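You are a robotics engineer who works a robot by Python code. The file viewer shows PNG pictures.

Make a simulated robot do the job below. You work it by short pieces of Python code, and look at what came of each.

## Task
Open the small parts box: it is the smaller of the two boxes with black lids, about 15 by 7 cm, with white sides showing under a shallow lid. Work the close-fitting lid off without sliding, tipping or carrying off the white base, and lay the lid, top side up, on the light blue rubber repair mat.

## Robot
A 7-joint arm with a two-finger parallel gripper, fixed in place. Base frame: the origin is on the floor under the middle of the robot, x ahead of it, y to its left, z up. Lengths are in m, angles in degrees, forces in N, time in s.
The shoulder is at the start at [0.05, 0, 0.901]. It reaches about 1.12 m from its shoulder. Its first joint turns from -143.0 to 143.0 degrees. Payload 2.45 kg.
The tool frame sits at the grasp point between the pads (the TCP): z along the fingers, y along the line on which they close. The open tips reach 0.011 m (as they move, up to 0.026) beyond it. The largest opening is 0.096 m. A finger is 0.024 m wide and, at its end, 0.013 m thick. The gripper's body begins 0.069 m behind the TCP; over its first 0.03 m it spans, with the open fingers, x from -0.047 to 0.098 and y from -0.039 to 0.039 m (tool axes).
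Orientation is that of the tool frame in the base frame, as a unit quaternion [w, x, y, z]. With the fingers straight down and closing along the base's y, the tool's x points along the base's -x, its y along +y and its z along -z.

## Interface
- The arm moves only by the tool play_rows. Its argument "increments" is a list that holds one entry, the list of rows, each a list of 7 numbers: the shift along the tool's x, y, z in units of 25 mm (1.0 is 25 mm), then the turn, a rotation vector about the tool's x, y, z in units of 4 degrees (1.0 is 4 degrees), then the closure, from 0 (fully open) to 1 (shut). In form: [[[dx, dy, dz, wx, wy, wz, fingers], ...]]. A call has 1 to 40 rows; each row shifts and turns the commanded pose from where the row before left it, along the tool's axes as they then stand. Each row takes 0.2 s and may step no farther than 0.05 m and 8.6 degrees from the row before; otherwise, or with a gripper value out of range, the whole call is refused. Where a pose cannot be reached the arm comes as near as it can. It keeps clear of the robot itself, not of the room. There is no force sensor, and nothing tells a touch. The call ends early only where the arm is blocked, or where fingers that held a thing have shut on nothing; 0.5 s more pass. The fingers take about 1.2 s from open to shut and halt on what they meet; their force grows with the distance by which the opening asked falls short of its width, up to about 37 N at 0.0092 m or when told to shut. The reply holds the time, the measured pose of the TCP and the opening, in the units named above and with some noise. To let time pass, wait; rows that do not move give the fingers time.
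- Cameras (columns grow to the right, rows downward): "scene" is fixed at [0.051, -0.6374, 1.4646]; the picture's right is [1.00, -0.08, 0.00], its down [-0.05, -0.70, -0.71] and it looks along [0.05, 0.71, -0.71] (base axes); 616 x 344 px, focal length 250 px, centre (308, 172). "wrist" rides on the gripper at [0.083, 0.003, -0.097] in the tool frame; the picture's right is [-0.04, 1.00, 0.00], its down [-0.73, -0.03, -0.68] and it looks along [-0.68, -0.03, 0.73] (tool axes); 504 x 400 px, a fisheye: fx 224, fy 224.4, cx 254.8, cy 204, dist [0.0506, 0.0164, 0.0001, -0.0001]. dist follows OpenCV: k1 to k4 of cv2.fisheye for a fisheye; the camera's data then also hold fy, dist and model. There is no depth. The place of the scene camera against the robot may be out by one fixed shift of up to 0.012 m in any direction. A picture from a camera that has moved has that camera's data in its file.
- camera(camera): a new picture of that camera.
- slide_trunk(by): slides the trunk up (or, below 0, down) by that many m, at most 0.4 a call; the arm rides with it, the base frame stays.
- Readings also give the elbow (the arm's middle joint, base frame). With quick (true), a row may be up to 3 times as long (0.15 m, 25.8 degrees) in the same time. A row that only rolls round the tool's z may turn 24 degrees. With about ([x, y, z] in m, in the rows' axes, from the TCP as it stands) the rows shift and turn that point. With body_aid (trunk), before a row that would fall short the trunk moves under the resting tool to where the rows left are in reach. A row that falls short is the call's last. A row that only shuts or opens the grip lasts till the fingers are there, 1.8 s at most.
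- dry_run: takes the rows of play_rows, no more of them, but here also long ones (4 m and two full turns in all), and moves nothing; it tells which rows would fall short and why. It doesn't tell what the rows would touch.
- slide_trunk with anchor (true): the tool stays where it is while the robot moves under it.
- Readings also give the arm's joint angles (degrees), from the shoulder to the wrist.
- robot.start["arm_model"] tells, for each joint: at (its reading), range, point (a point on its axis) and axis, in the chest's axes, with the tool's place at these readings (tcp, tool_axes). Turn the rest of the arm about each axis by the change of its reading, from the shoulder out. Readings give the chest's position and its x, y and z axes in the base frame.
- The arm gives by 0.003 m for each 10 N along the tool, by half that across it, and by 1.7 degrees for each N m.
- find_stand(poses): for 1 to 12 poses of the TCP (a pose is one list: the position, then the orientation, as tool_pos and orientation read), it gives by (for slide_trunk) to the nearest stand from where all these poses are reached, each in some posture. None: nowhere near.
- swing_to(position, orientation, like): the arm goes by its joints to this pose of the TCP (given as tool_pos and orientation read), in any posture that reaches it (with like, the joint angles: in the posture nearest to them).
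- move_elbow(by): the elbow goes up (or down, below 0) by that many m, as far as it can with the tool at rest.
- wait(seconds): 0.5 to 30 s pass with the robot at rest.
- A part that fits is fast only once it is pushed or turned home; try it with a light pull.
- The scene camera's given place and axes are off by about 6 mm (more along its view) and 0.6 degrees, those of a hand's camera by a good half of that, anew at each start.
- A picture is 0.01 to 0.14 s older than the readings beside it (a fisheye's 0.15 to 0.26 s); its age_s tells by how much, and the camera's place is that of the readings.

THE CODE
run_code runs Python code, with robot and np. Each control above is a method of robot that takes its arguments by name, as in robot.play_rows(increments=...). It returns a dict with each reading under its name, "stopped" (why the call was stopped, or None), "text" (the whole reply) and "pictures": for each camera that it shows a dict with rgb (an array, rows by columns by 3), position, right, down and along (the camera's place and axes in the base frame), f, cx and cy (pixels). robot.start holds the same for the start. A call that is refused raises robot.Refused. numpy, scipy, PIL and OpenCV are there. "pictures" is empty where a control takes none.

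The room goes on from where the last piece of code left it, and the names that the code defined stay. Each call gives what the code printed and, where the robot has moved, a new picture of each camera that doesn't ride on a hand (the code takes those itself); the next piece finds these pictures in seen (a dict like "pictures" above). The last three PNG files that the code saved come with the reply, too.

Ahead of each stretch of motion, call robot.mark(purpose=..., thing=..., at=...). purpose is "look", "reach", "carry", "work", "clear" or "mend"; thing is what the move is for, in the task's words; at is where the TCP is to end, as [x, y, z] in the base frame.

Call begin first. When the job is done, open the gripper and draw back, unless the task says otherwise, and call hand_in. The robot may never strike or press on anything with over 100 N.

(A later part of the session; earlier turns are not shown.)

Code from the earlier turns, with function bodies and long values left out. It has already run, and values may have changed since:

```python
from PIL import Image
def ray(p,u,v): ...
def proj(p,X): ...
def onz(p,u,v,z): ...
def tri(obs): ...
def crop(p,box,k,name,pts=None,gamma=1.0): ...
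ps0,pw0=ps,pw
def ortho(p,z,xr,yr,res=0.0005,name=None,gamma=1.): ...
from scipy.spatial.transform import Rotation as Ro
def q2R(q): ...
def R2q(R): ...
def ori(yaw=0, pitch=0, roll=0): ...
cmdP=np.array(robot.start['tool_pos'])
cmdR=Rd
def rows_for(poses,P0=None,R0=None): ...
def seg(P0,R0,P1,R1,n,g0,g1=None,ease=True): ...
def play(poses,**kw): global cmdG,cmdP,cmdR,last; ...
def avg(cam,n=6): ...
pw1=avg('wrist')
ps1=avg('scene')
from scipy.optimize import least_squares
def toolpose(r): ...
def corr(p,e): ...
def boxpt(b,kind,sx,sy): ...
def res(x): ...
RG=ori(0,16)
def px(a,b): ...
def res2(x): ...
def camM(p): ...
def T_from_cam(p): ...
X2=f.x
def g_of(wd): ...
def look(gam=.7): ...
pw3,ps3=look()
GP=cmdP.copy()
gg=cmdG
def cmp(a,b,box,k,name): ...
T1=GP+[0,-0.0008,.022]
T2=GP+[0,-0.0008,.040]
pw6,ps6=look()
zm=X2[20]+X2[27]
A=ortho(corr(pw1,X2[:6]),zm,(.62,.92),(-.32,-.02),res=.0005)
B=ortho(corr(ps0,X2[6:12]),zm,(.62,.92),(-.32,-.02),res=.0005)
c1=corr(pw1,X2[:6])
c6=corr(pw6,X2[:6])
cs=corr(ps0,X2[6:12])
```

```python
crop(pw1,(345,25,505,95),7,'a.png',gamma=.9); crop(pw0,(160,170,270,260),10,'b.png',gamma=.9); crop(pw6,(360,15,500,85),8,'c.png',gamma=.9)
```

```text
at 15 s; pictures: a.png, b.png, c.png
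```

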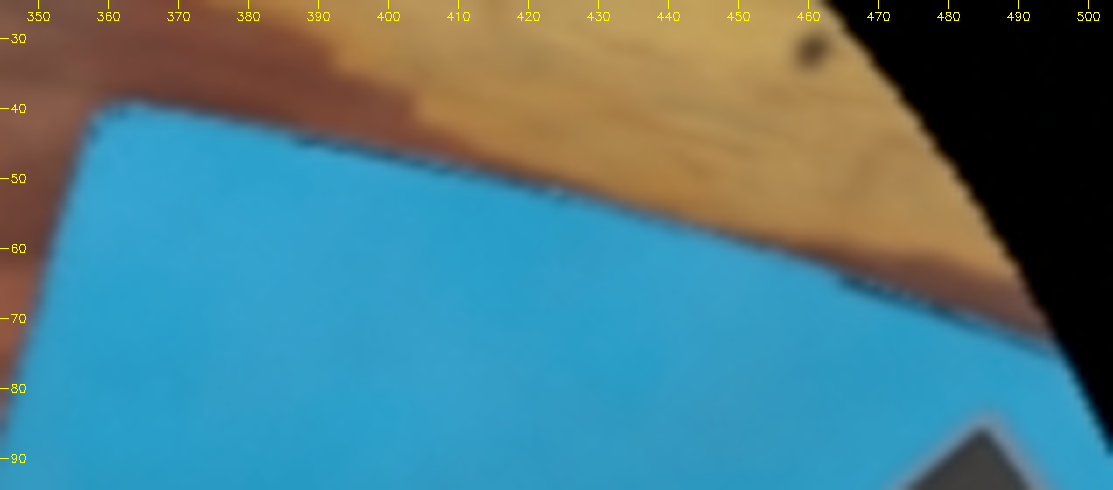

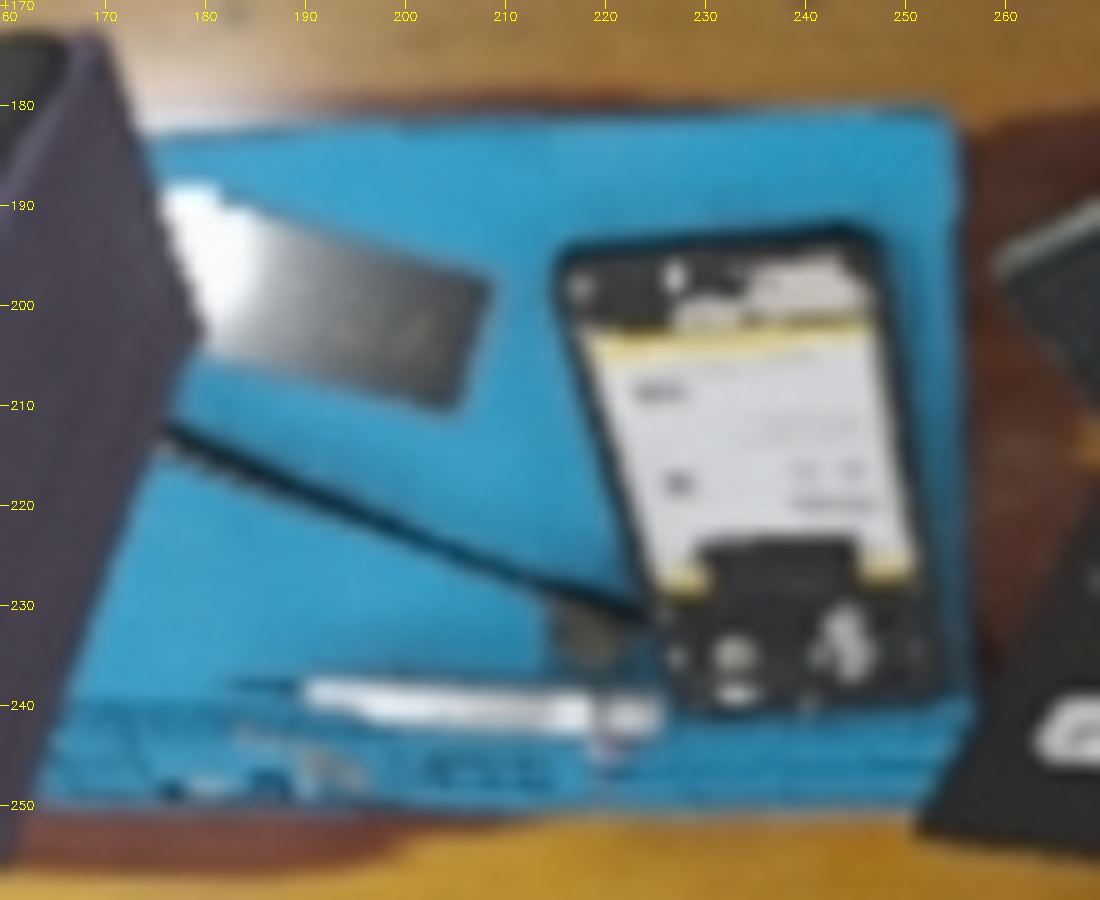

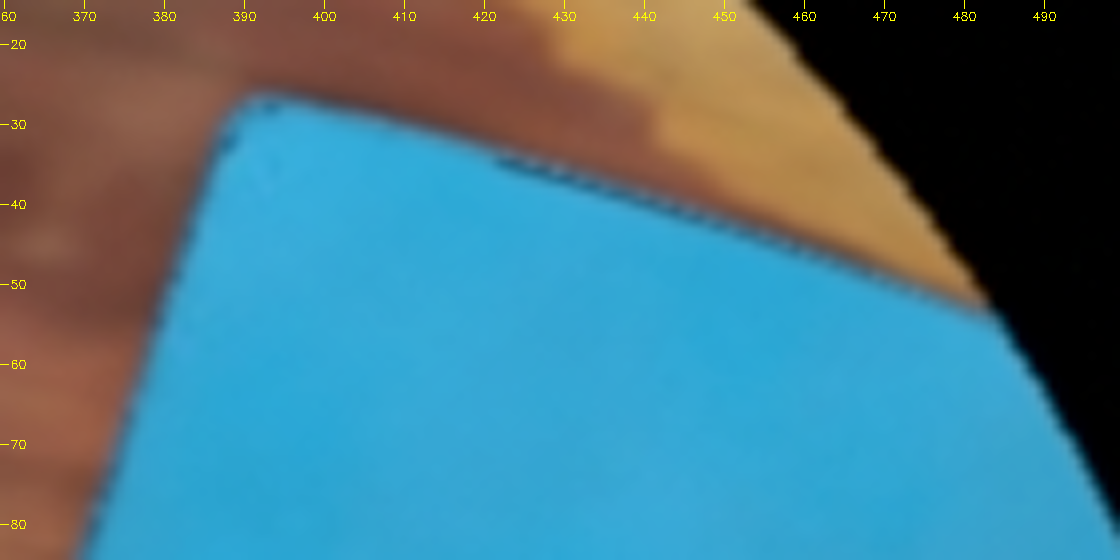

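```python
c0=corr(corr(pw0,X2[:6]),X2[30:36])
print('plate',tri([(c1,476.7,129.3),(c0,205.3,211.3),(cs,477.8,177)]),tri([(c1,503,108.3),(c0,209.5,197.5),(cs,463.5,174.5)]),tri([(c1,485.5,83.3),(cs,465.8,188.7)]))
print('knot',tri([(c1,460.5,31.7),(c0,140.6,173),(cs,464.6,206.3)]))
print('corner',tri([(c1,358.5,38.3),(c6,389,25.3),(c0,108,185.8),(cs,490.3,232.4)]))
sde=onz(c1,293,152.5,.768); print(sde)
def chain(a,b,r0,r1,n=25): return [(*(np.array(a)+(np.array(b)-a)*t),r0+(r1-r0)*t) for t in np.linspace(0,1,n)]
be=np.array([.7081,-.1396]); bd=np.array([.549,.836])
obs=np.array(chain((.7814,-.1771),(.7829,-.1964),.002,.002)+chain((.7835,-.2),sde[:2],.004,.004,60)+chain(be+bd*.004,be+bd*.022,.004,.007)+chain(be+bd*.022,be+bd*.04,.007,.007)+chain(be+bd*.04,be+bd*.15,.007,.002,50)+chain((.8207,-.115),(.822,-.09),.002,.003)+chain((.822,-.085),(.83,0),.007,.007)+chain((.709,-.092),(.665,-.075),.001,.001)+chain((.709,-.092),(.735,-.03),.001,.001))
def evalp(cx,cy,yaw,L=.150,W=.070):
    c,s_=np.cos(np.radians(yaw)),np.sin(np.radians(yaw)); d=obs[:,:2]-[cx,cy]; u=d@[c,s_]; v=d@[-s_,c]
    def sdf(u,v,a,b):
        qx,qy=abs(u)-a,abs(v)-b; return np.hypot(np.maximum(qx,0),np.maximum(qy,0))+np.minimum(np.maximum(qx,qy),0)
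    cl=(sdf(u,v,L/2,W/2)-obs[:,2]).min(); cf=(sdf(u+.002,v,.014,.054)-obs[:,2]).min()
    ex=abs(c)*L/2+abs(s_)*W/2; ey=abs(s_)*L/2+abs(c)*W/2
    return cl,cf,min(cx-ex-.650,cy-ey+.2527)
uu,vv=np.meshgrid(np.linspace(-.075,.075,60),np.linspace(-.035,.035,28))
def frac(cx,cy,yaw):
    c,s_=np.cos(np.radians(yaw)),np.sin(np.radians(yaw)); return np.mean((cx+c*uu-s_*vv>.650)&(cy+s_*uu+c*vv>-.2527))
for yaw in range(-90,90,5):
    b1=(-9,);b2=(-9,)
    for cx in np.arange(.66,.80,.002):
        for cy in np.arange(-.24,-.09,.002):
            cl,cf,e=evalp(cx,cy,yaw)
            if min(cl,cf,e)>b1[0]: b1=(min(cl,cf,e),cx,cy)
            if min(cl,cf)>.004 and e>b2[0]: b2=(e,cx,cy,cl,cf,frac(cx,cy,yaw))
    print(yaw,np.array(b1),np.array(b2))
```

```text
plate (array([ 0.7385, -0.0202,  0.7587]), [0.0008819590335338986, 0.0007109962654537995, 0.0009812441425106216]) (array([ 0.6931, -0.002 ,  0.7584]), [0.0007566195700616119, 0.0014767940285183138, 0.0010501136794491886]) (array([ 0.6634, -0.0739,  0.7592]), [0.00096346423740544, 0.000963464237405335])
knot (array([ 0.62  , -0.1476,  0.7548]), [0.000988180754605102, 0.0005403546889158879, 0.0010159586947530367])
corner (array([ 0.6491, -0.2521,  0.7544]), [0.00030303676778317673, 0.0014400329203743847, 0.000308467295124982, 0.0018333591998175264])
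[ 0.7994 -0.3     0.768 ]
-90 [-0.007  0.678 -0.184] [-0.019   0.666  -0.196   0.0053  0.0397  0.619 ]
-85 [-0.0088  0.684  -0.182 ] [-0.0194  0.672  -0.194   0.0042  0.0342  0.7054]
-80 [-0.0095  0.688  -0.182 ] [-0.0215  0.676  -0.194   0.0048  0.0309  0.7518]
-75 [-0.0103  0.798  -0.136 ] [-0.0232  0.68   -0.194   0.0052  0.0279  0.7863]
-70 [-0.0094  0.798  -0.142 ] [-0.0245  0.684  -0.194   0.0055  0.0253  0.8125]
-65 [-0.0088  0.798  -0.146 ] [-0.0254  0.688  -0.194   0.0056  0.0229  0.8357]
-60 [-0.0085  0.798  -0.148 ] [-0.0258  0.694  -0.196   0.005   0.0236  0.8536]
-55 [-0.0082  0.798  -0.15  ] [-0.0237  0.698  -0.194   0.0042  0.0202  0.8798]
-50 [-0.0078  0.798  -0.15  ] [-0.023   0.702  -0.194   0.0045  0.0189  0.8946]
-45 [-0.008  0.798 -0.152] [-0.0258  0.702  -0.2     0.0041  0.0192  0.8661]
-40 [-0.0103  0.796  -0.154 ] [-0.0303  0.7    -0.208   0.0042  0.0195  0.8137]
-35 [-0.0094  0.79   -0.148 ] [-0.0335  0.698  -0.214   0.0044  0.021   0.7643]
-30 [-0.0086  0.792  -0.148 ] [-0.0365  0.696  -0.22    0.0053  0.025   0.7065]
-25 [-0.0107  0.79   -0.15  ] [-0.0368  0.696  -0.226   0.0048  0.0306  0.6583]
-20 [-0.0121  0.798  -0.136 ] [-0.0364  0.696  -0.23    0.0046  0.0351  0.6232]
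-15 [-0.0124  0.798  -0.138 ] [-0.0355  0.696  -0.234   0.005   0.0401  0.5845]
-10 [-0.0101  0.798  -0.146 ] [-0.0328  0.698  -0.238   0.0041  0.0443  0.5577]
-5 [-0.0086  0.798  -0.15  ] [-0.0298  0.698  -0.24    0.0055  0.0464  0.5417]
0 [-0.0083  0.798  -0.148 ] [-0.025   0.7    -0.24    0.0052  0.0457  0.5655]
5 [-0.0082  0.798  -0.146 ] [-0.0258  0.702  -0.236   0.0053  0.0409  0.6238]
10 [-0.0098  0.79   -0.148 ] [-0.0279  0.702  -0.232   0.006   0.0369  0.6827]
15 [-0.0091  0.76   -0.154 ] [-0.0315  0.7    -0.23    0.005   0.0365  0.7048]
20 [-0.008  0.76  -0.154] [-0.0344  0.698  -0.228   0.0046  0.0377  0.7131]
25 [-0.0095  0.758  -0.156 ] [-0.0368  0.696  -0.226   0.0048  0.0403  0.7149]
30 [-0.0085  0.724  -0.176 ] [-0.0385  0.694  -0.222   0.0053  0.0426  0.7286]
35 [-0.006  0.726 -0.178] [-0.0375  0.694  -0.218   0.0045  0.0444  0.7464]
40 [-0.0034  0.728  -0.178 ] [-0.034   0.696  -0.21    0.0043  0.0424  0.7923]
45 [-0.0011  0.728  -0.176 ] [-0.0371  0.696  -0.212   0.0045  0.0429  0.7821]
50 [-0.0013  0.73   -0.174 ] [-0.0453  0.7    -0.218   0.0048  0.0368  0.7595]
55 [-0.0028  0.732  -0.174 ] [-0.0448  0.678  -0.216   0.0048  0.0556  0.6804]
60 [-0.005  0.734 -0.174] [-0.0438  0.676  -0.214   0.0055  0.0549  0.6792]
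65 [-0.0081  0.736  -0.178 ] [-0.0414  0.672  -0.21    0.004   0.0562  0.669 ]
70 [-0.0085  0.758  -0.158 ] [-0.0397  0.67   -0.21    0.0041  0.0566  0.653 ]
75 [-0.0095  0.758  -0.158 ] [-0.0392  0.664  -0.21    0.0042  0.0614  0.5845]
80 [-0.0116  0.756  -0.166 ] [-0.0375  0.66   -0.172   0.0043  0.0279  0.6399]
85 [-0.0114  0.68   -0.164 ] [-0.0274  0.664  -0.172   0.004   0.0236  0.6935]
at 15 s; pictures: none, as the robot has not moved
```

```python
for mc in (.003,.001):
  for yaw in list(range(-65,15,5))+list(range(36,66,3)):
    b=(0,)
    for cx in np.arange(.68,.77,.001):
        for cy in np.arange(-.22,-.14,.001):
            cl,cf,e=evalp(cx,cy,yaw)
            if cl>mc:
                fr=frac(cx,cy,yaw)+min(cf,.01)
                if fr>b[0]: b=(fr,frac(cx,cy,yaw),cx,cy,cl,cf,e)
    print(mc,yaw,np.array(b[1:]))
A=ortho(c6,.766,(.66,.84),(-.24,-.08),res=.0003); B=ortho(c1,.766,(.66,.84),(-.24,-.08),res=.0003); C=ortho(corr(ps3,X2[6:12]),.766,(.66,.84),(-.24,-.08),res=.0003)
Image.fromarray(np.hstack([A,B,C])).save('o.png')
crop(pw3,(330,100,504,240),6,'c.png')
```

```text
0.003 -65 [ 0.8708  0.685  -0.182   0.0033  0.0108 -0.0284]
0.003 -60 [ 0.8792  0.691  -0.187   0.0031  0.0143 -0.0268]
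0.003 -55 [ 0.8893  0.698  -0.192   0.003   0.0186 -0.0237]
0.003 -50 [ 0.9036  0.703  -0.193   0.0031  0.0188 -0.022 ]
0.003 -45 [ 0.9119  0.701  -0.187   0.0031  0.0093 -0.0268]
0.003 -40 [ 0.8804  0.698  -0.189   0.0032  0.0042 -0.032 ]
0.003 -35 [ 0.8661  0.696  -0.181   0.0033 -0.007  -0.0355]
0.003 -30 [ 0.8387  0.695  -0.187   0.0033 -0.0064 -0.0375]
0.003 -25 [ 0.819   0.695  -0.195   0.003   0.0017 -0.0378]
0.003 -20 [ 0.8101  0.695  -0.198   0.003   0.0053 -0.0374]
0.003 -15 [ 0.8048  0.695  -0.2     0.0035  0.0075 -0.0365]
0.003 -10 [ 0.8119  0.697  -0.206   0.003   0.013  -0.0329]
0.003 -5 [ 0.8214  0.699  -0.211   0.0031  0.0174 -0.0288]
0.003 0 [ 0.8333  0.7    -0.217   0.0045  0.0227 -0.025 ]
0.003 5 [ 0.8423  0.702  -0.213   0.0033  0.0179 -0.0258]
0.003 10 [ 0.8393  0.701  -0.208   0.0032  0.0138 -0.0289]
0.003 36 [ 0.8268  0.695  -0.2     0.0036  0.0338 -0.0362]
0.003 39 [ 0.8268  0.696  -0.202   0.0031  0.0365 -0.0343]
0.003 42 [ 0.819   0.697  -0.205   0.0032  0.0399 -0.0322]
0.003 45 [ 0.8077  0.698  -0.209   0.0037  0.0404 -0.0341]
0.003 48 [ 0.8012  0.7    -0.211   0.0032  0.0369 -0.0375]
0.003 51 [ 0.7833  0.702  -0.215   0.0031  0.0338 -0.0426]
0.003 54 [ 0.7655  0.704  -0.218   0.0031  0.0307 -0.0465]
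0.003 57 [ 0.7089  0.687  -0.219   0.0031  0.0462 -0.0483]
0.003 60 [ 0.7167  0.691  -0.22    0.0032  0.041  -0.0498]
0.003 63 [ 0.7262  0.69   -0.218   0.003   0.0404 -0.048 ]
0.001 -65 [ 0.8881  0.687  -0.181   0.001   0.0107 -0.0264]
0.001 -60 [ 0.8929  0.691  -0.183   0.0011  0.0108 -0.0268]
0.001 -55 [ 0.9018  0.699  -0.19    0.0011  0.0175 -0.0227]
0.001 -50 [ 0.9161  0.704  -0.191   0.001   0.0179 -0.021 ]
0.001 -45 [ 0.9208  0.703  -0.187   0.0011  0.0107 -0.0248]
0.001 -40 [ 0.8929  0.7    -0.189   0.0012  0.0057 -0.03  ]
0.001 -35 [ 0.8798  0.698  -0.182   0.0014 -0.0051 -0.0335]
0.001 -30 [ 0.8548  0.697  -0.187   0.0013 -0.0063 -0.0355]
0.001 -25 [ 0.8327  0.697  -0.195   0.001   0.0009 -0.0358]
0.001 -20 [ 0.8238  0.697  -0.198   0.001   0.0046 -0.0354]
0.001 -15 [ 0.8185  0.697  -0.2     0.0016  0.007  -0.0345]
0.001 -10 [ 0.825   0.699  -0.206   0.001   0.0126 -0.0309]
0.001 -5 [ 0.8351  0.701  -0.211   0.0011  0.0173 -0.0268]
0.001 0 [ 0.85    0.703  -0.217   0.0015  0.0227 -0.022 ]
0.001 5 [ 0.8548  0.704  -0.212   0.0012  0.0169 -0.0238]
0.001 10 [ 0.853   0.703  -0.207   0.001   0.0122 -0.0269]
0.001 36 [ 0.85    0.697  -0.196   0.0014  0.0299 -0.0342]
0.001 39 [ 0.8512  0.698  -0.198   0.0012  0.0324 -0.0323]
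0.001 42 [ 0.8458  0.699  -0.201   0.0013  0.0357 -0.0302]
0.001 45 [ 0.9976  0.726  -0.178   0.0015  0.0024 -0.0031]
0.001 48 [ 0.9982  0.728  -0.177   0.0011  0.0024 -0.0035]
0.001 51 [ 0.9994  0.733  -0.174   0.0012 -0.0024 -0.0016]
0.001 54 [ 0.9982  0.735  -0.174   0.001  -0.004  -0.0025]
0.001 57 [ 0.9994  0.739  -0.172   0.0013 -0.0079 -0.0013]
0.001 60 [ 0.8304  0.719  -0.209   0.001   0.0116 -0.0388]
0.001 63 [ 0.7929  0.72   -0.213   0.0012  0.0101 -0.043 ]
at 15 s; pictures: o.png, c.png
```

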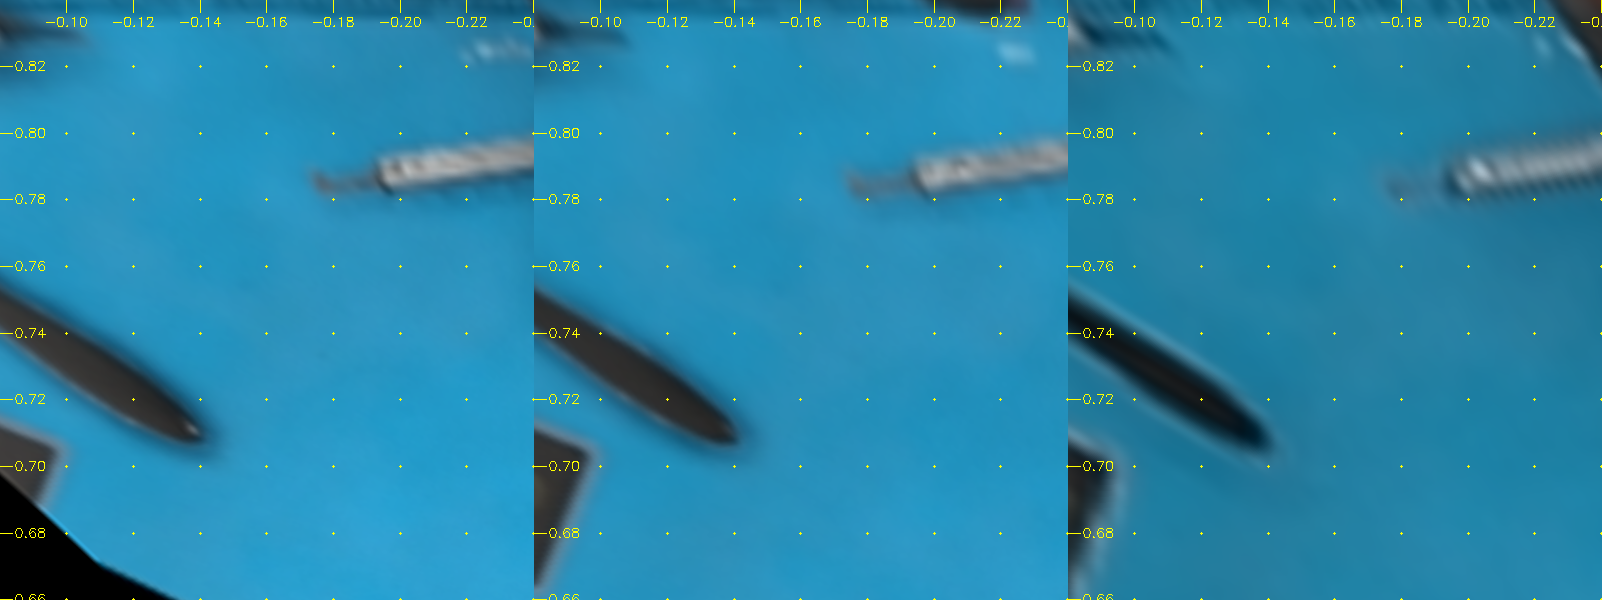

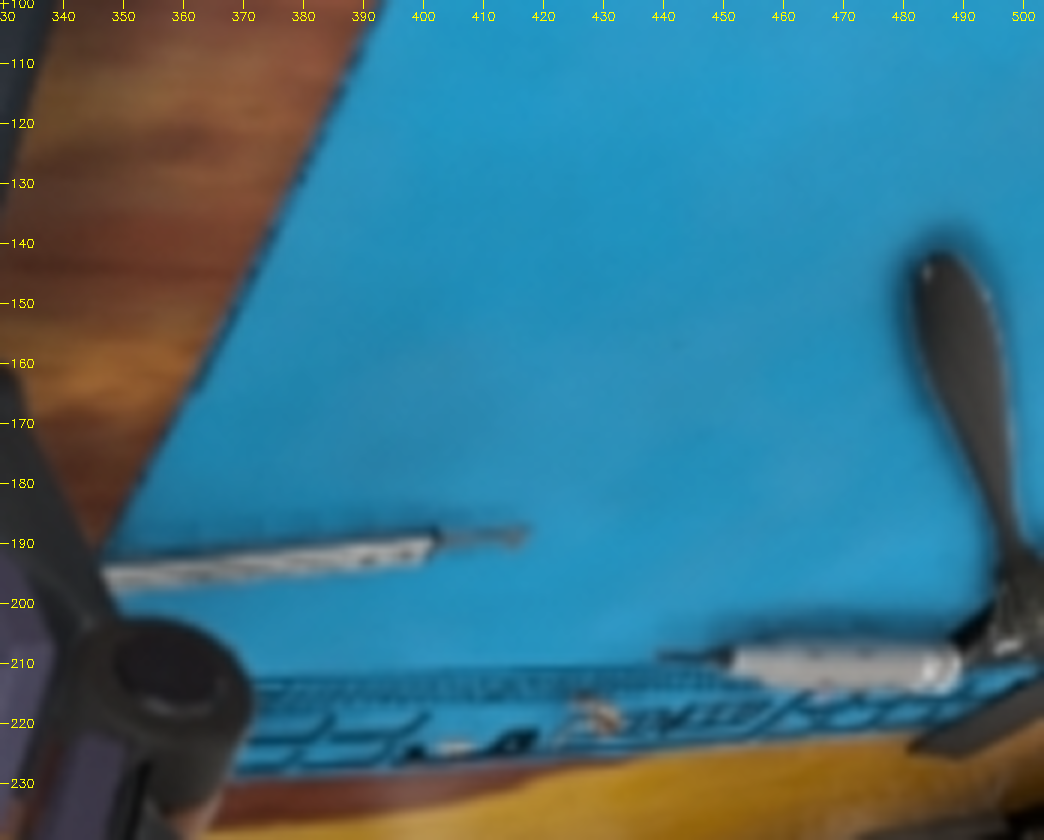

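```python
yawP=-47; Lc=np.array([.7015,-.1905]); print(evalp(*Lc,yawP),frac(*Lc,yawP))
RP=ori(yawP,16); off=Ro.from_euler('z',yawP,degrees=True).apply([-.007,0,0])
PH=np.array([Lc[0]+off[0],Lc[1]+off[1],0.805])
n=16; path=[]; sm=lambda t:(lambda u:u*u*(3-2*u))(np.clip(t,0,1))
for i in range(1,n+1):
    t=i/n; s_=sm(t/.85); p=cmdP+(PH-cmdP)*s_; p[2]=cmdP[2]+(PH[2]-cmdP[2])*sm((t-.45)/.55)
    path.append((p,ori(yawP*s_,16),gg))
    a=np.radians(yawP*s_); print(np.round([p[1]-abs(np.sin(a))*.082-np.cos(a)*.035,p[2]-.029],3),end=' ')
t=robot.dry_run(increments=[rows_for(path+[(PH-[0,0,.022],RP,gg),(PH+[-.02,.02,.09],RP,0)])])['text']; print(t)
if t.startswith('every'):
    robot.mark(purpose='carry',thing='lid to the light blue rubber repair mat',at=[PH[0],PH[1],0.7855])
    r=play(path); pw7,ps7=look()
    crop(pw7,(0,0,504,300),2,'w.png',gamma=.8); crop(ps7,(450,165,600,285),7,'s.png',gamma=.8)
```

```text
(np.float64(0.004427306202672333), np.float64(0.013672692615520617), np.float64(-0.0252472565613584)) 0.9029761904761905
[-0.385  0.828] [-0.381  0.828] [-0.374  0.828] [-0.365  0.828] [-0.355  0.828] [-0.343  0.828] [-0.331  0.828] [-0.318  0.827] [-0.305  0.822] [-0.293  0.815] [-0.282  0.807] [-0.275  0.798] [-0.27  0.79] [-0.269  0.783] [-0.269  0.778] [-0.269  0.776] every row is in reach
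t 18.9 stopped None pos [0.6979, -0.1846, 0.8051] err mm [1.174  0.7805 0.1   ] rot err [-0.187   0.0332  0.0646] grip 0.0699 joints [1.7, 19.3, 9.2, 17.1, -26.7, 13.7, 46.8]
Tcam [ 0.6981 -0.1842  0.8033] [ -6.4382 -15.0915 -46.5475]
at 19 s; pictures: scene, w.png, s.png
```

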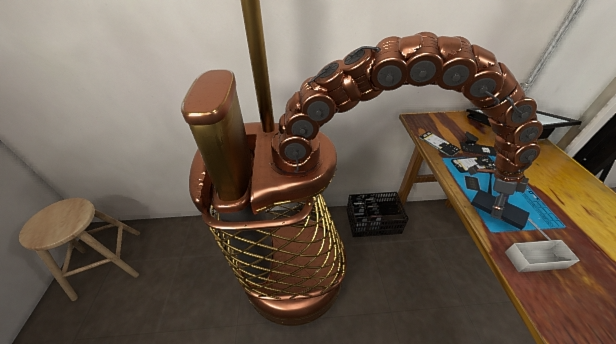

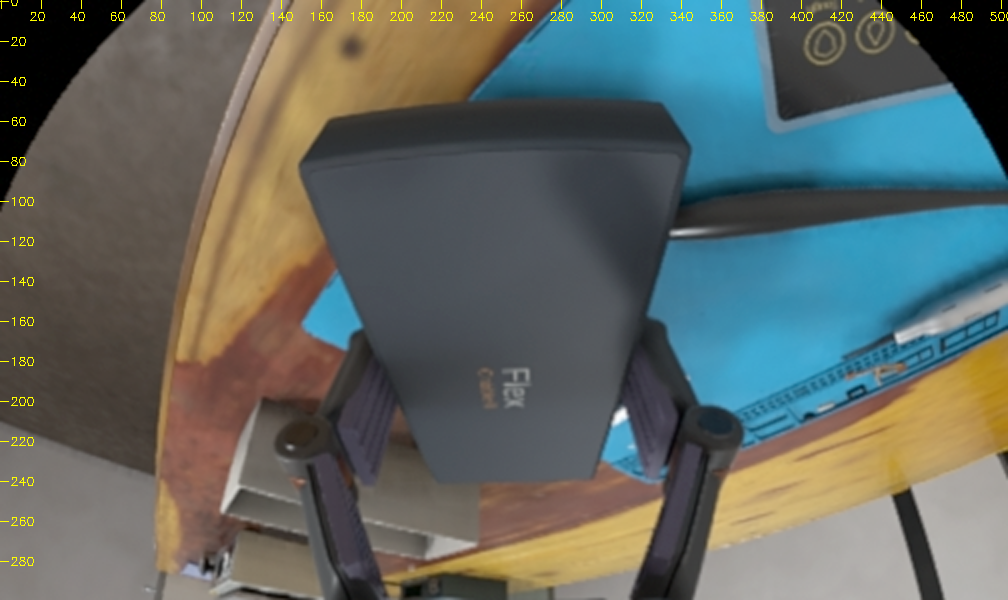

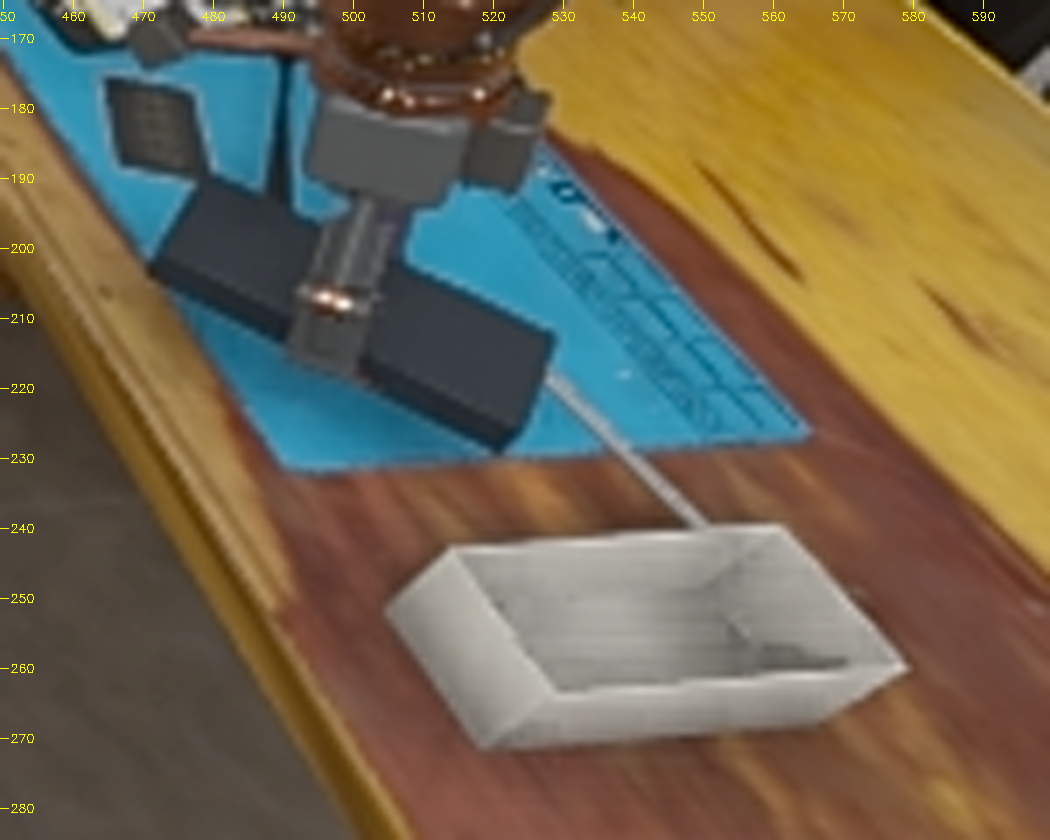

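```python
c7=corr(pw7,X2[:6])
Pg,Rg=pw3['T']; P7,R7=pw7['T']
def lidnow(k,sx,sy,T=None):
    P_,R_=T or pw7['T']; return P_+R_.apply(Rg.inv().apply(boxpt(X2[12:21],k,sx,sy)-Pg))
Lw=np.array([lidnow('low',sx,sy) for sx in (-1,1) for sy in (-1,1)]); print(Lw,Lw.mean(0),evalp(*Lw.mean(0)[:2],-47))
print('knot',tri([(c1,460.5,31.7),(c7,175.5,22.7)]),tri([(cs,464.6,206.3),(c7,175.5,22.7)]))
print('plate',tri([(c1,456,108.5),(c6,489,117.3),(c7,385.5,67)]),tri([(cs,480.7,191.3),(c7,385.5,67)]))
print('corner',tri([(c1,358.5,38.3),(c6,389,25.3),(c7,149,162.5)]))
pts=[proj(c7,p) for p in ([.62,-.1476,.7548],[.709,-.0919,.7605],[.6491,-.2521,.7544],[.7081,-.1396,.7658],[.8207,-.115,.7725])]+[proj(c7,lidnow(k,sx,sy)) for k in ('top','low') for sx in (-1,1) for sy in (-1,1)]
crop(pw7,(130,10,450,250),4,'w.png',pts,gamma=.8)
crop(ps7,(455,175,555,245),11,'s.png',[proj(cs,lidnow(k,sx,sy)) for k in ('top','low') for sx in (-1,1) for sy in (-1,1)],gamma=.7)
```

```text
[[ 0.6269 -0.1586  0.7751]
 [ 0.6772 -0.1115  0.7754]
 [ 0.729  -0.2675  0.775 ]
 [ 0.7793 -0.2204  0.7752]] [ 0.7031 -0.1895  0.7752] (np.float64(0.0025959951450129602), np.float64(0.014017908842347809), np.float64(-0.023672483539959988))
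knot (array([ 0.6199, -0.1487,  0.7564]), [0.001035280371447683, 0.0010352803714477451]) (array([ 0.6204, -0.1491,  0.7552]), [0.00046804086960596387, 0.0004680408696060955])
plate (array([ 0.7088, -0.0933,  0.7621]), [0.0008523354060808945, 0.00011384841414755068, 0.0008655730317466041]) (array([ 0.7088, -0.0929,  0.7614]), [0.0012881415093734894, 0.0012881415093735794])
corner (array([ 0.6488, -0.2523,  0.7567]), [0.0007718957293922871, 0.000530029286485428, 0.0008273090067103952])
at 19 s; pictures: w.png, s.png
```

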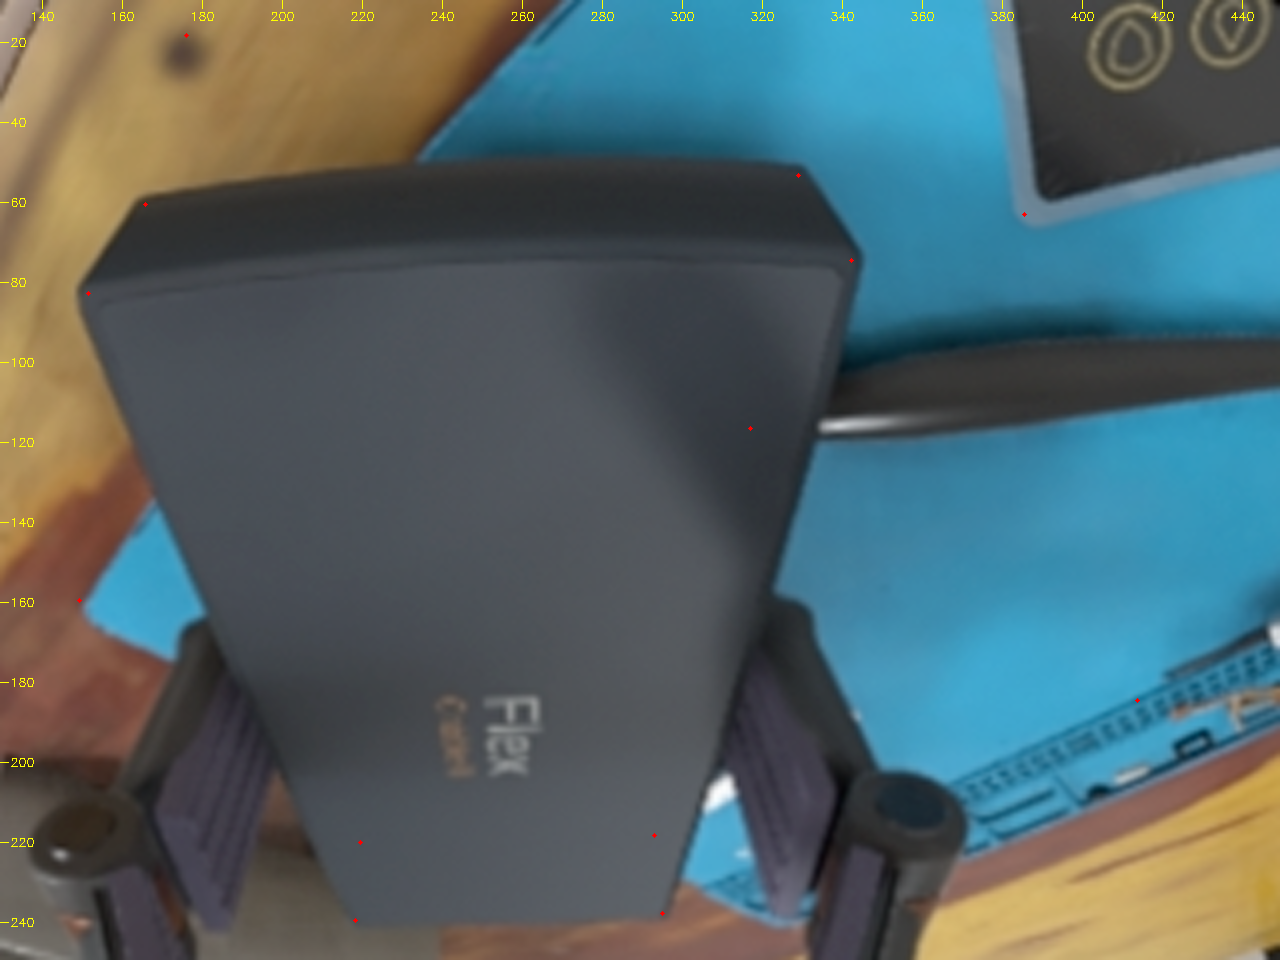

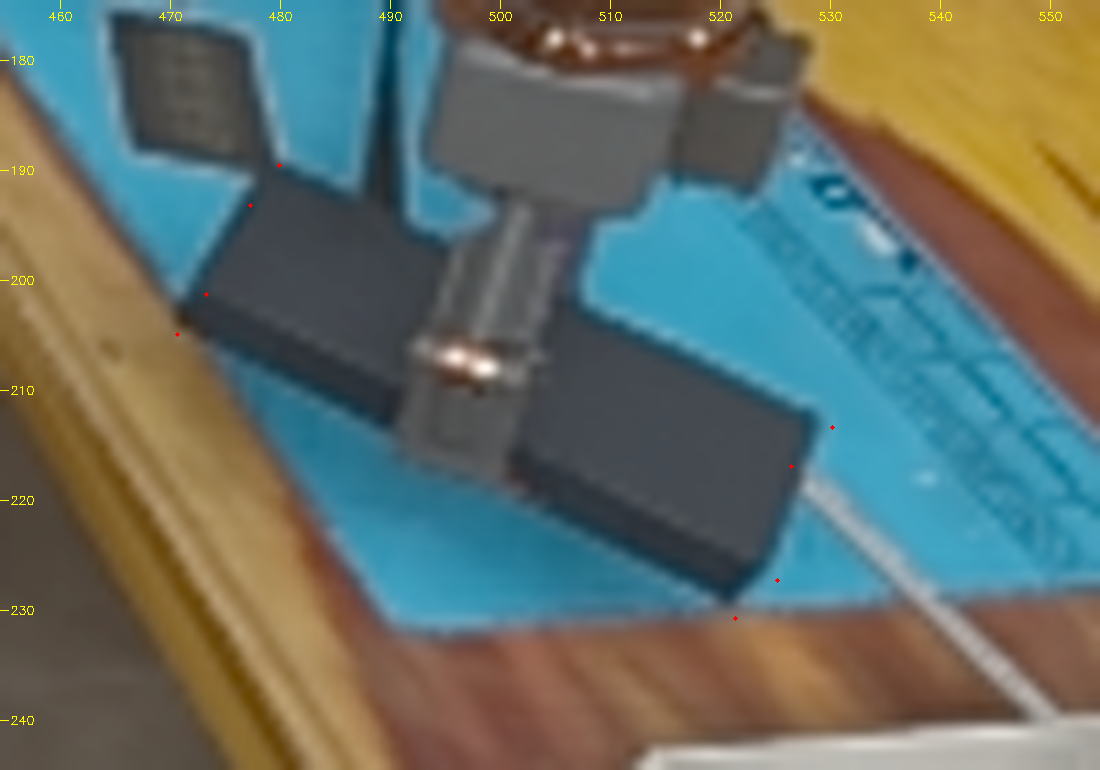

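```python
LM=[([.62,-.1476,.7548],(175.3,22.8)),([.709,-.0919,.7605],(384.5,67)),([.6491,-.2521,.7544],(149,162.5)),([.8207,-.115,.7725],(420,177.5))]
LS=[(('low',-1,-1),(470.6,203.8)),(('low',1,-1),(520.9,229.5)),(('top',1,-1),(524.3,226)),(('top',1,1),(529,212.3)),(('top',-1,1),(479,188.7))]
def Tof(e): return P7+e[:3],Ro.from_rotvec(e[3:])*R7
def camof(e):
    q=dict(c7); D=Ro.from_rotvec(e[3:]); q['position']=P7+e[:3]+D.apply(c7['position']-P7)
    for k in ('right','down','along'): q[k]=D.apply(c7[k])
    return q
for use in (3,4):
    def rs(e): return np.r_[np.concatenate([(proj(camof(e),p)-uv)/1.5 for p,uv in LM[:use]]),np.concatenate([(proj(cs,lidnow(*k,T=Tof(e)))-uv)/.6 for k,uv in LS]),e[:3]/.003,e[3:]/.004]
    f=least_squares(rs,np.zeros(6),x_scale=.001); e=f.x
    Lw=np.array([lidnow('low',sx,sy,Tof(e)) for sx in (-1,1) for sy in (-1,1)]); print(e[:3],np.degrees(e[3:]),np.round(f.fun,1)); print(Lw.mean(0),evalp(*Lw.mean(0)[:2],-47+np.degrees(e[5])))
```

```text
[-0.0009  0.0025  0.0002] [-0.0817  0.0049  0.0849] [ 0.2  0.4 -1.3 -0.   0.2 -0.7 -1.   0.9 -0.5  0.8  0.2  0.9  0.7  0.6
  0.5  0.6 -0.3  0.8  0.1 -0.4  0.   0.4]
[ 0.7022 -0.187   0.7754] (np.float64(0.0015868173862713213), np.float64(0.011545381781892733), np.float64(-0.024591289060606036))
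[-0.0015  0.0014  0.001 ] [-0.0272 -0.2232 -0.3868] [ 0.9 -0.2 -0.7 -1.6  1.3 -1.  -4.7  4.3 -0.9  0.9 -0.3  1.3  0.3  1.3
  1.2  1.   0.9  0.7 -0.5  0.5  0.3 -0.1 -1.  -1.7]
[ 0.7016 -0.1882  0.7761] (np.float64(0.002532113871917537), np.float64(0.012336064407283003), np.float64(-0.02491255011140836))
at 19 s; pictures: none, as the robot has not moved
```

```python
PD=cmdP+np.array([-.0015,-.003,-.0185]); n=8; path=[]
for i in range(1,n+1):
    t=i/n; p=cmdP+(PD-cmdP)*sm(t/.35); p[2]=cmdP[2]+(PD[2]-cmdP[2])*sm(t); path.append((p,RP,gg))
robot.mark(purpose='carry',thing='lid onto the light blue rubber repair mat',at=PD.tolist())
r=play(path); pw8,ps8=look()
cmp(pw7,pw8,(130,20,450,250),2,'d.png'); crop(pw8,(100,10,420,260),4,'w.png',gamma=.8); crop(ps8,(455,175,555,245),11,'s.png',gamma=.7)
```

```text
t 20.7 stopped None pos [0.696, -0.1884, 0.7876] err mm [ 0.774  -0.0195  1.1   ] rot err [-0.187   0.0332  0.0646] grip 0.0699 joints [2.2, 19.8, 9.1, 17.3, -27.1, 12.9, 47.2]
Tcam [ 0.6945 -0.1883  0.7874] [ -6.5432 -15.1045 -46.6243]
at 21 s; pictures: scene, d.png, w.png, s.png
```

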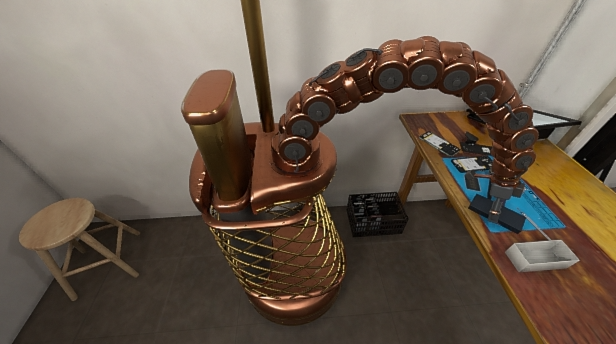

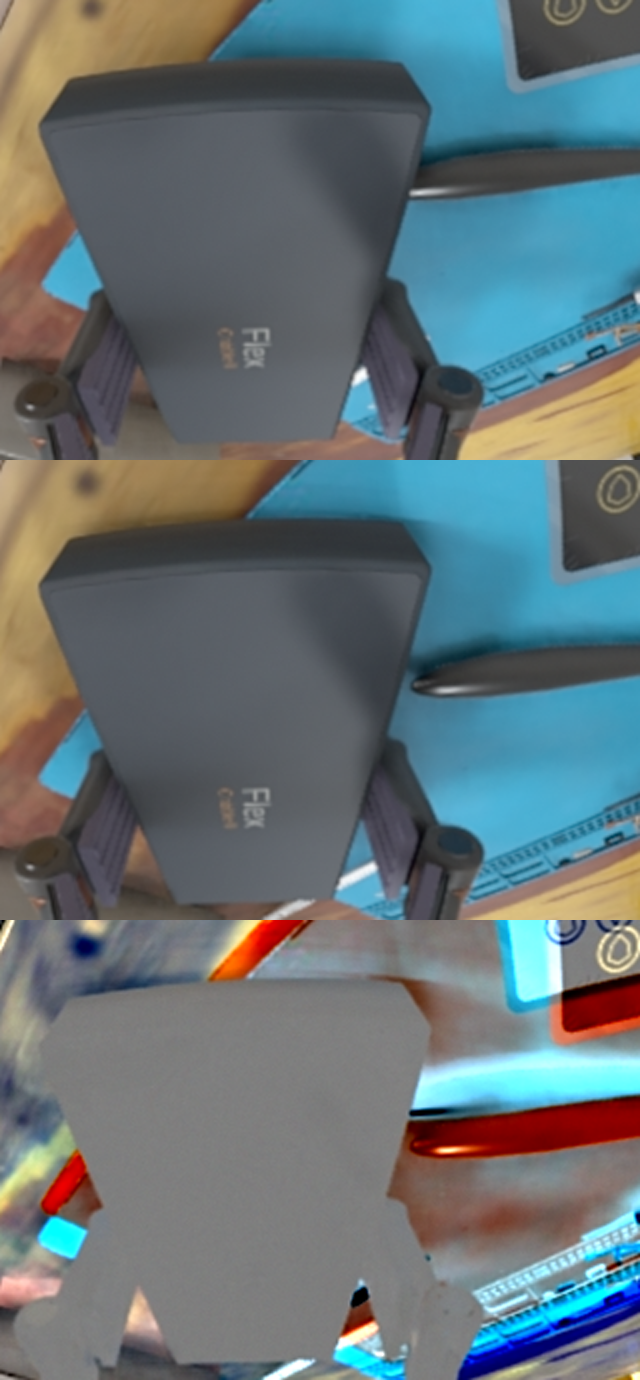

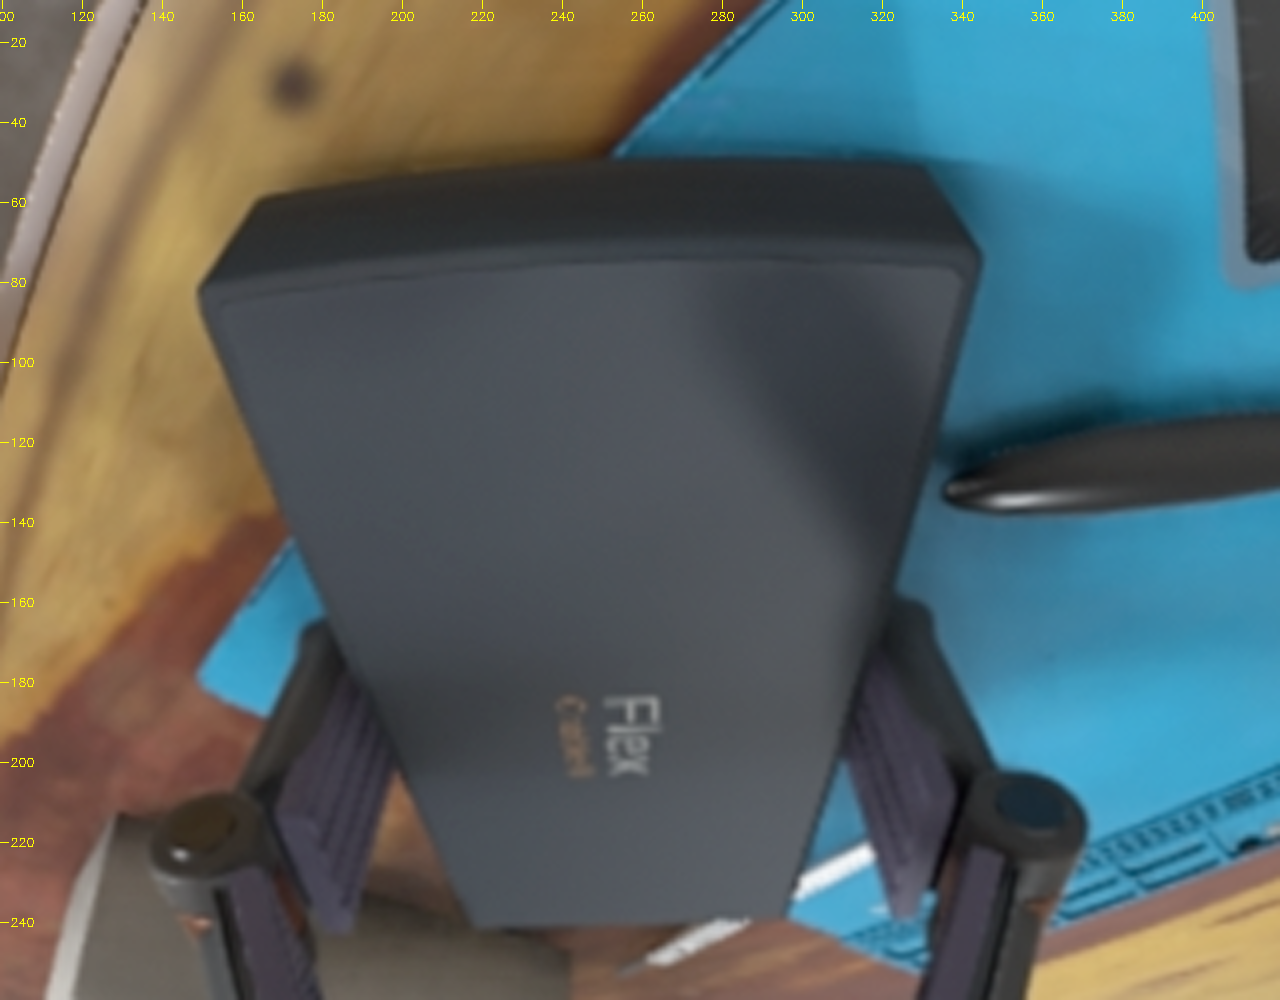

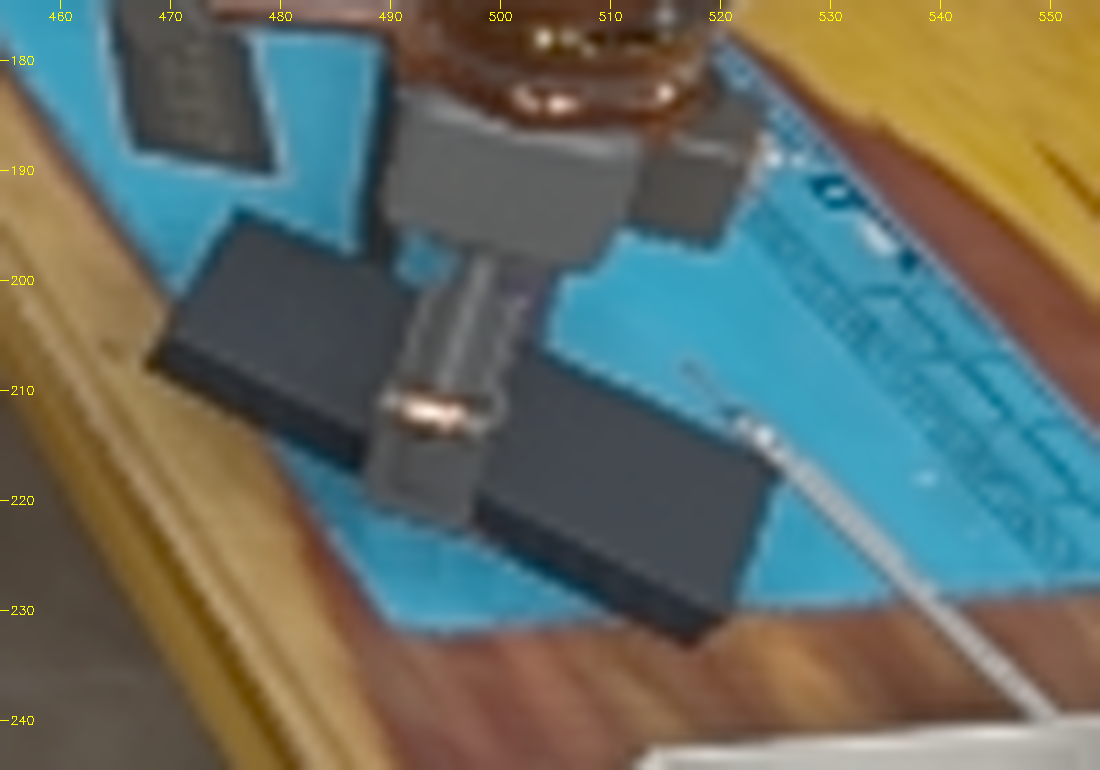

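```python
PS=cmdP+np.array([0.0005,0,-.0015])
robot.mark(purpose='carry',thing='lid onto the light blue rubber repair mat',at=PS.tolist())
r=play(seg(cmdP,cmdR,PS,RP,2,gg,ease=False)); pw9,ps9=look()
PU=PS+np.array([-.045,.045,.13])
n=11; path=[(PS,RP,g_of(.084))]
for i in range(1,n+1):
    t=i/n; p=PS+(PU-PS)*sm((t-.2)/.8); p[2]=PS[2]+(PU[2]-PS[2])*sm(t); path.append((p,RP,float(g_of(.084)*(1-np.clip((i-3)/3,0,1)))))
t=robot.dry_run(increments=[rows_for(path)])['text']; print(t)
if t.startswith('every'):
    robot.mark(purpose='clear',thing='lid of the small parts box',at=PU.tolist())
    r=play(path); pwA,psA=look()
    crop(pwA,(0,0,504,300),2,'w.png',gamma=.8); cmp(ps1,psA,(440,150,600,285),4,'d.png'); crop(psA,(450,165,600,285),7,'s.png',gamma=.8)
```

```text
t 21.6 stopped None pos [0.6959, -0.1875, 0.7857] err mm [0.174  0.8805 0.7   ] rot err [-0.0312  0.1065  0.1181] grip 0.0699 joints [2.1, 19.9, 9.1, 17.2, -27.0, 12.9, 47.2]
Tcam [ 0.6962 -0.1869  0.7848] [ -6.5693 -15.1187 -46.5805]
every row is in reach
t 24.9 stopped None pos [0.6509, -0.142, 0.9146] err mm [ 0.174   1.3805 -0.4   ] rot err [-0.1363 -0.0952  0.2348] grip 0.096 joints [0.0, 13.3, 8.7, 20.5, -30.9, 15.8, 53.3]
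Tcam [ 0.6504 -0.1424  0.9149] [ -6.58   -15.1872 -46.5109]
at 25 s; pictures: scene, w.png, d.png, s.png
```

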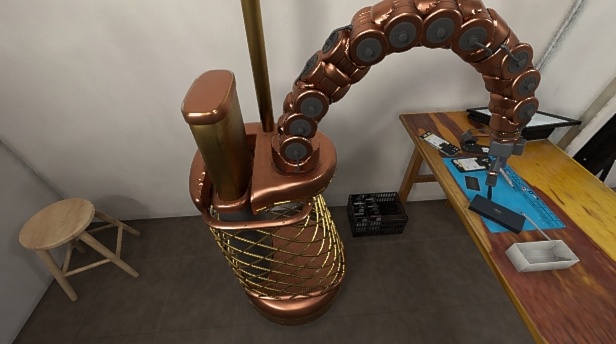

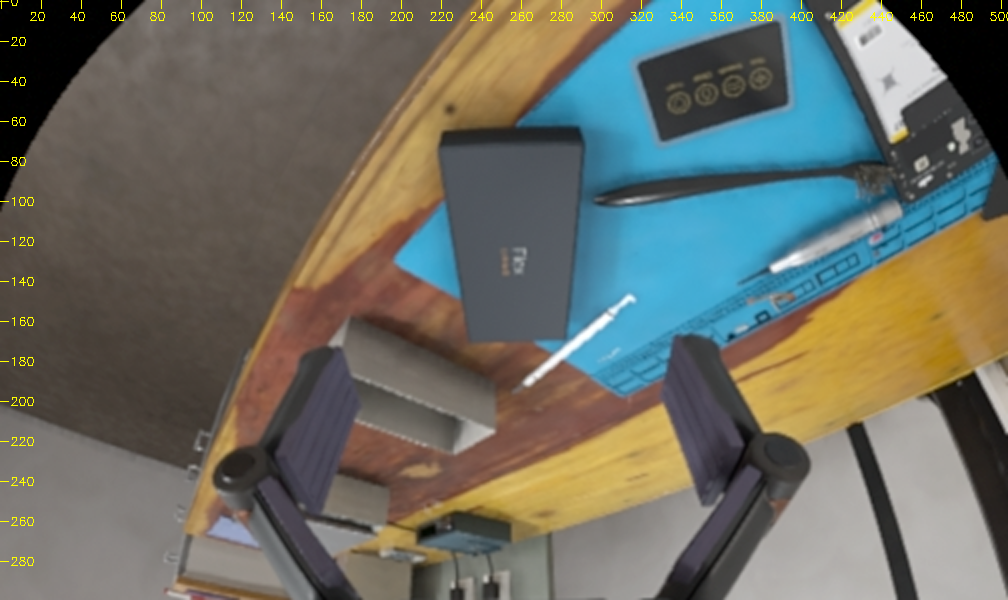

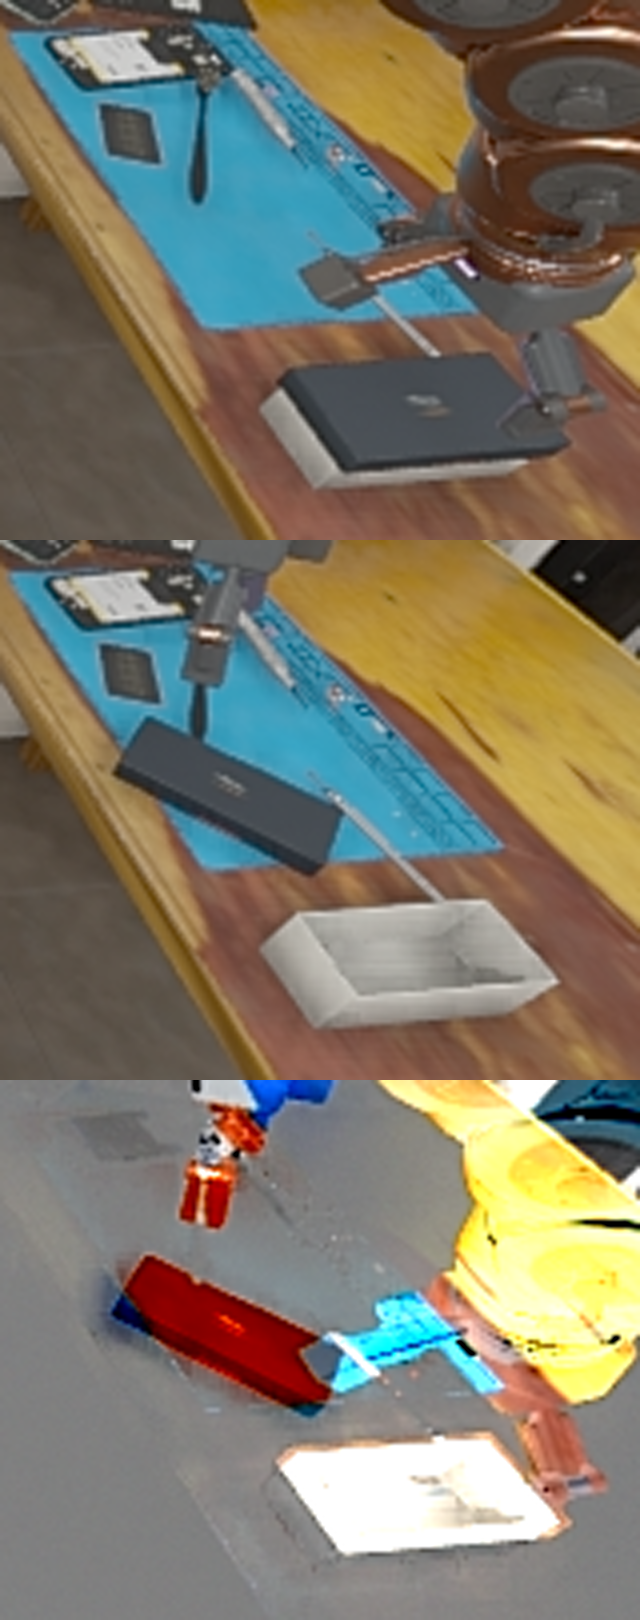

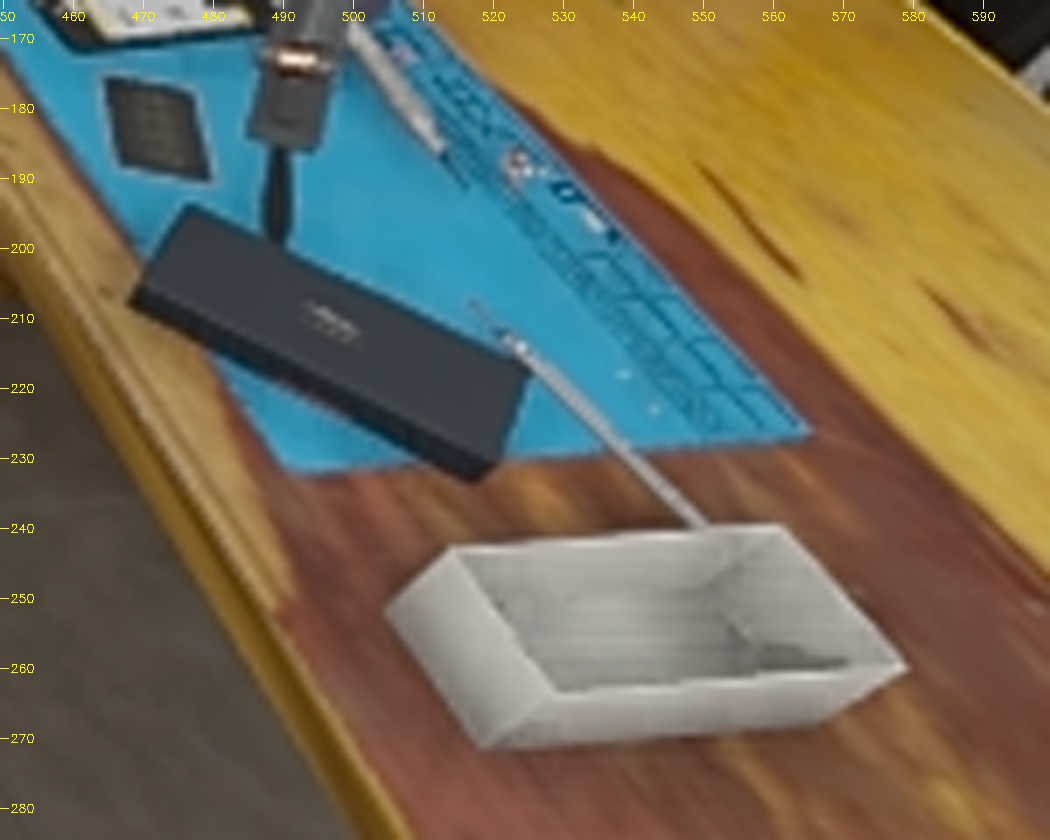

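Request:
hand_in()

```text
Handed in.
```

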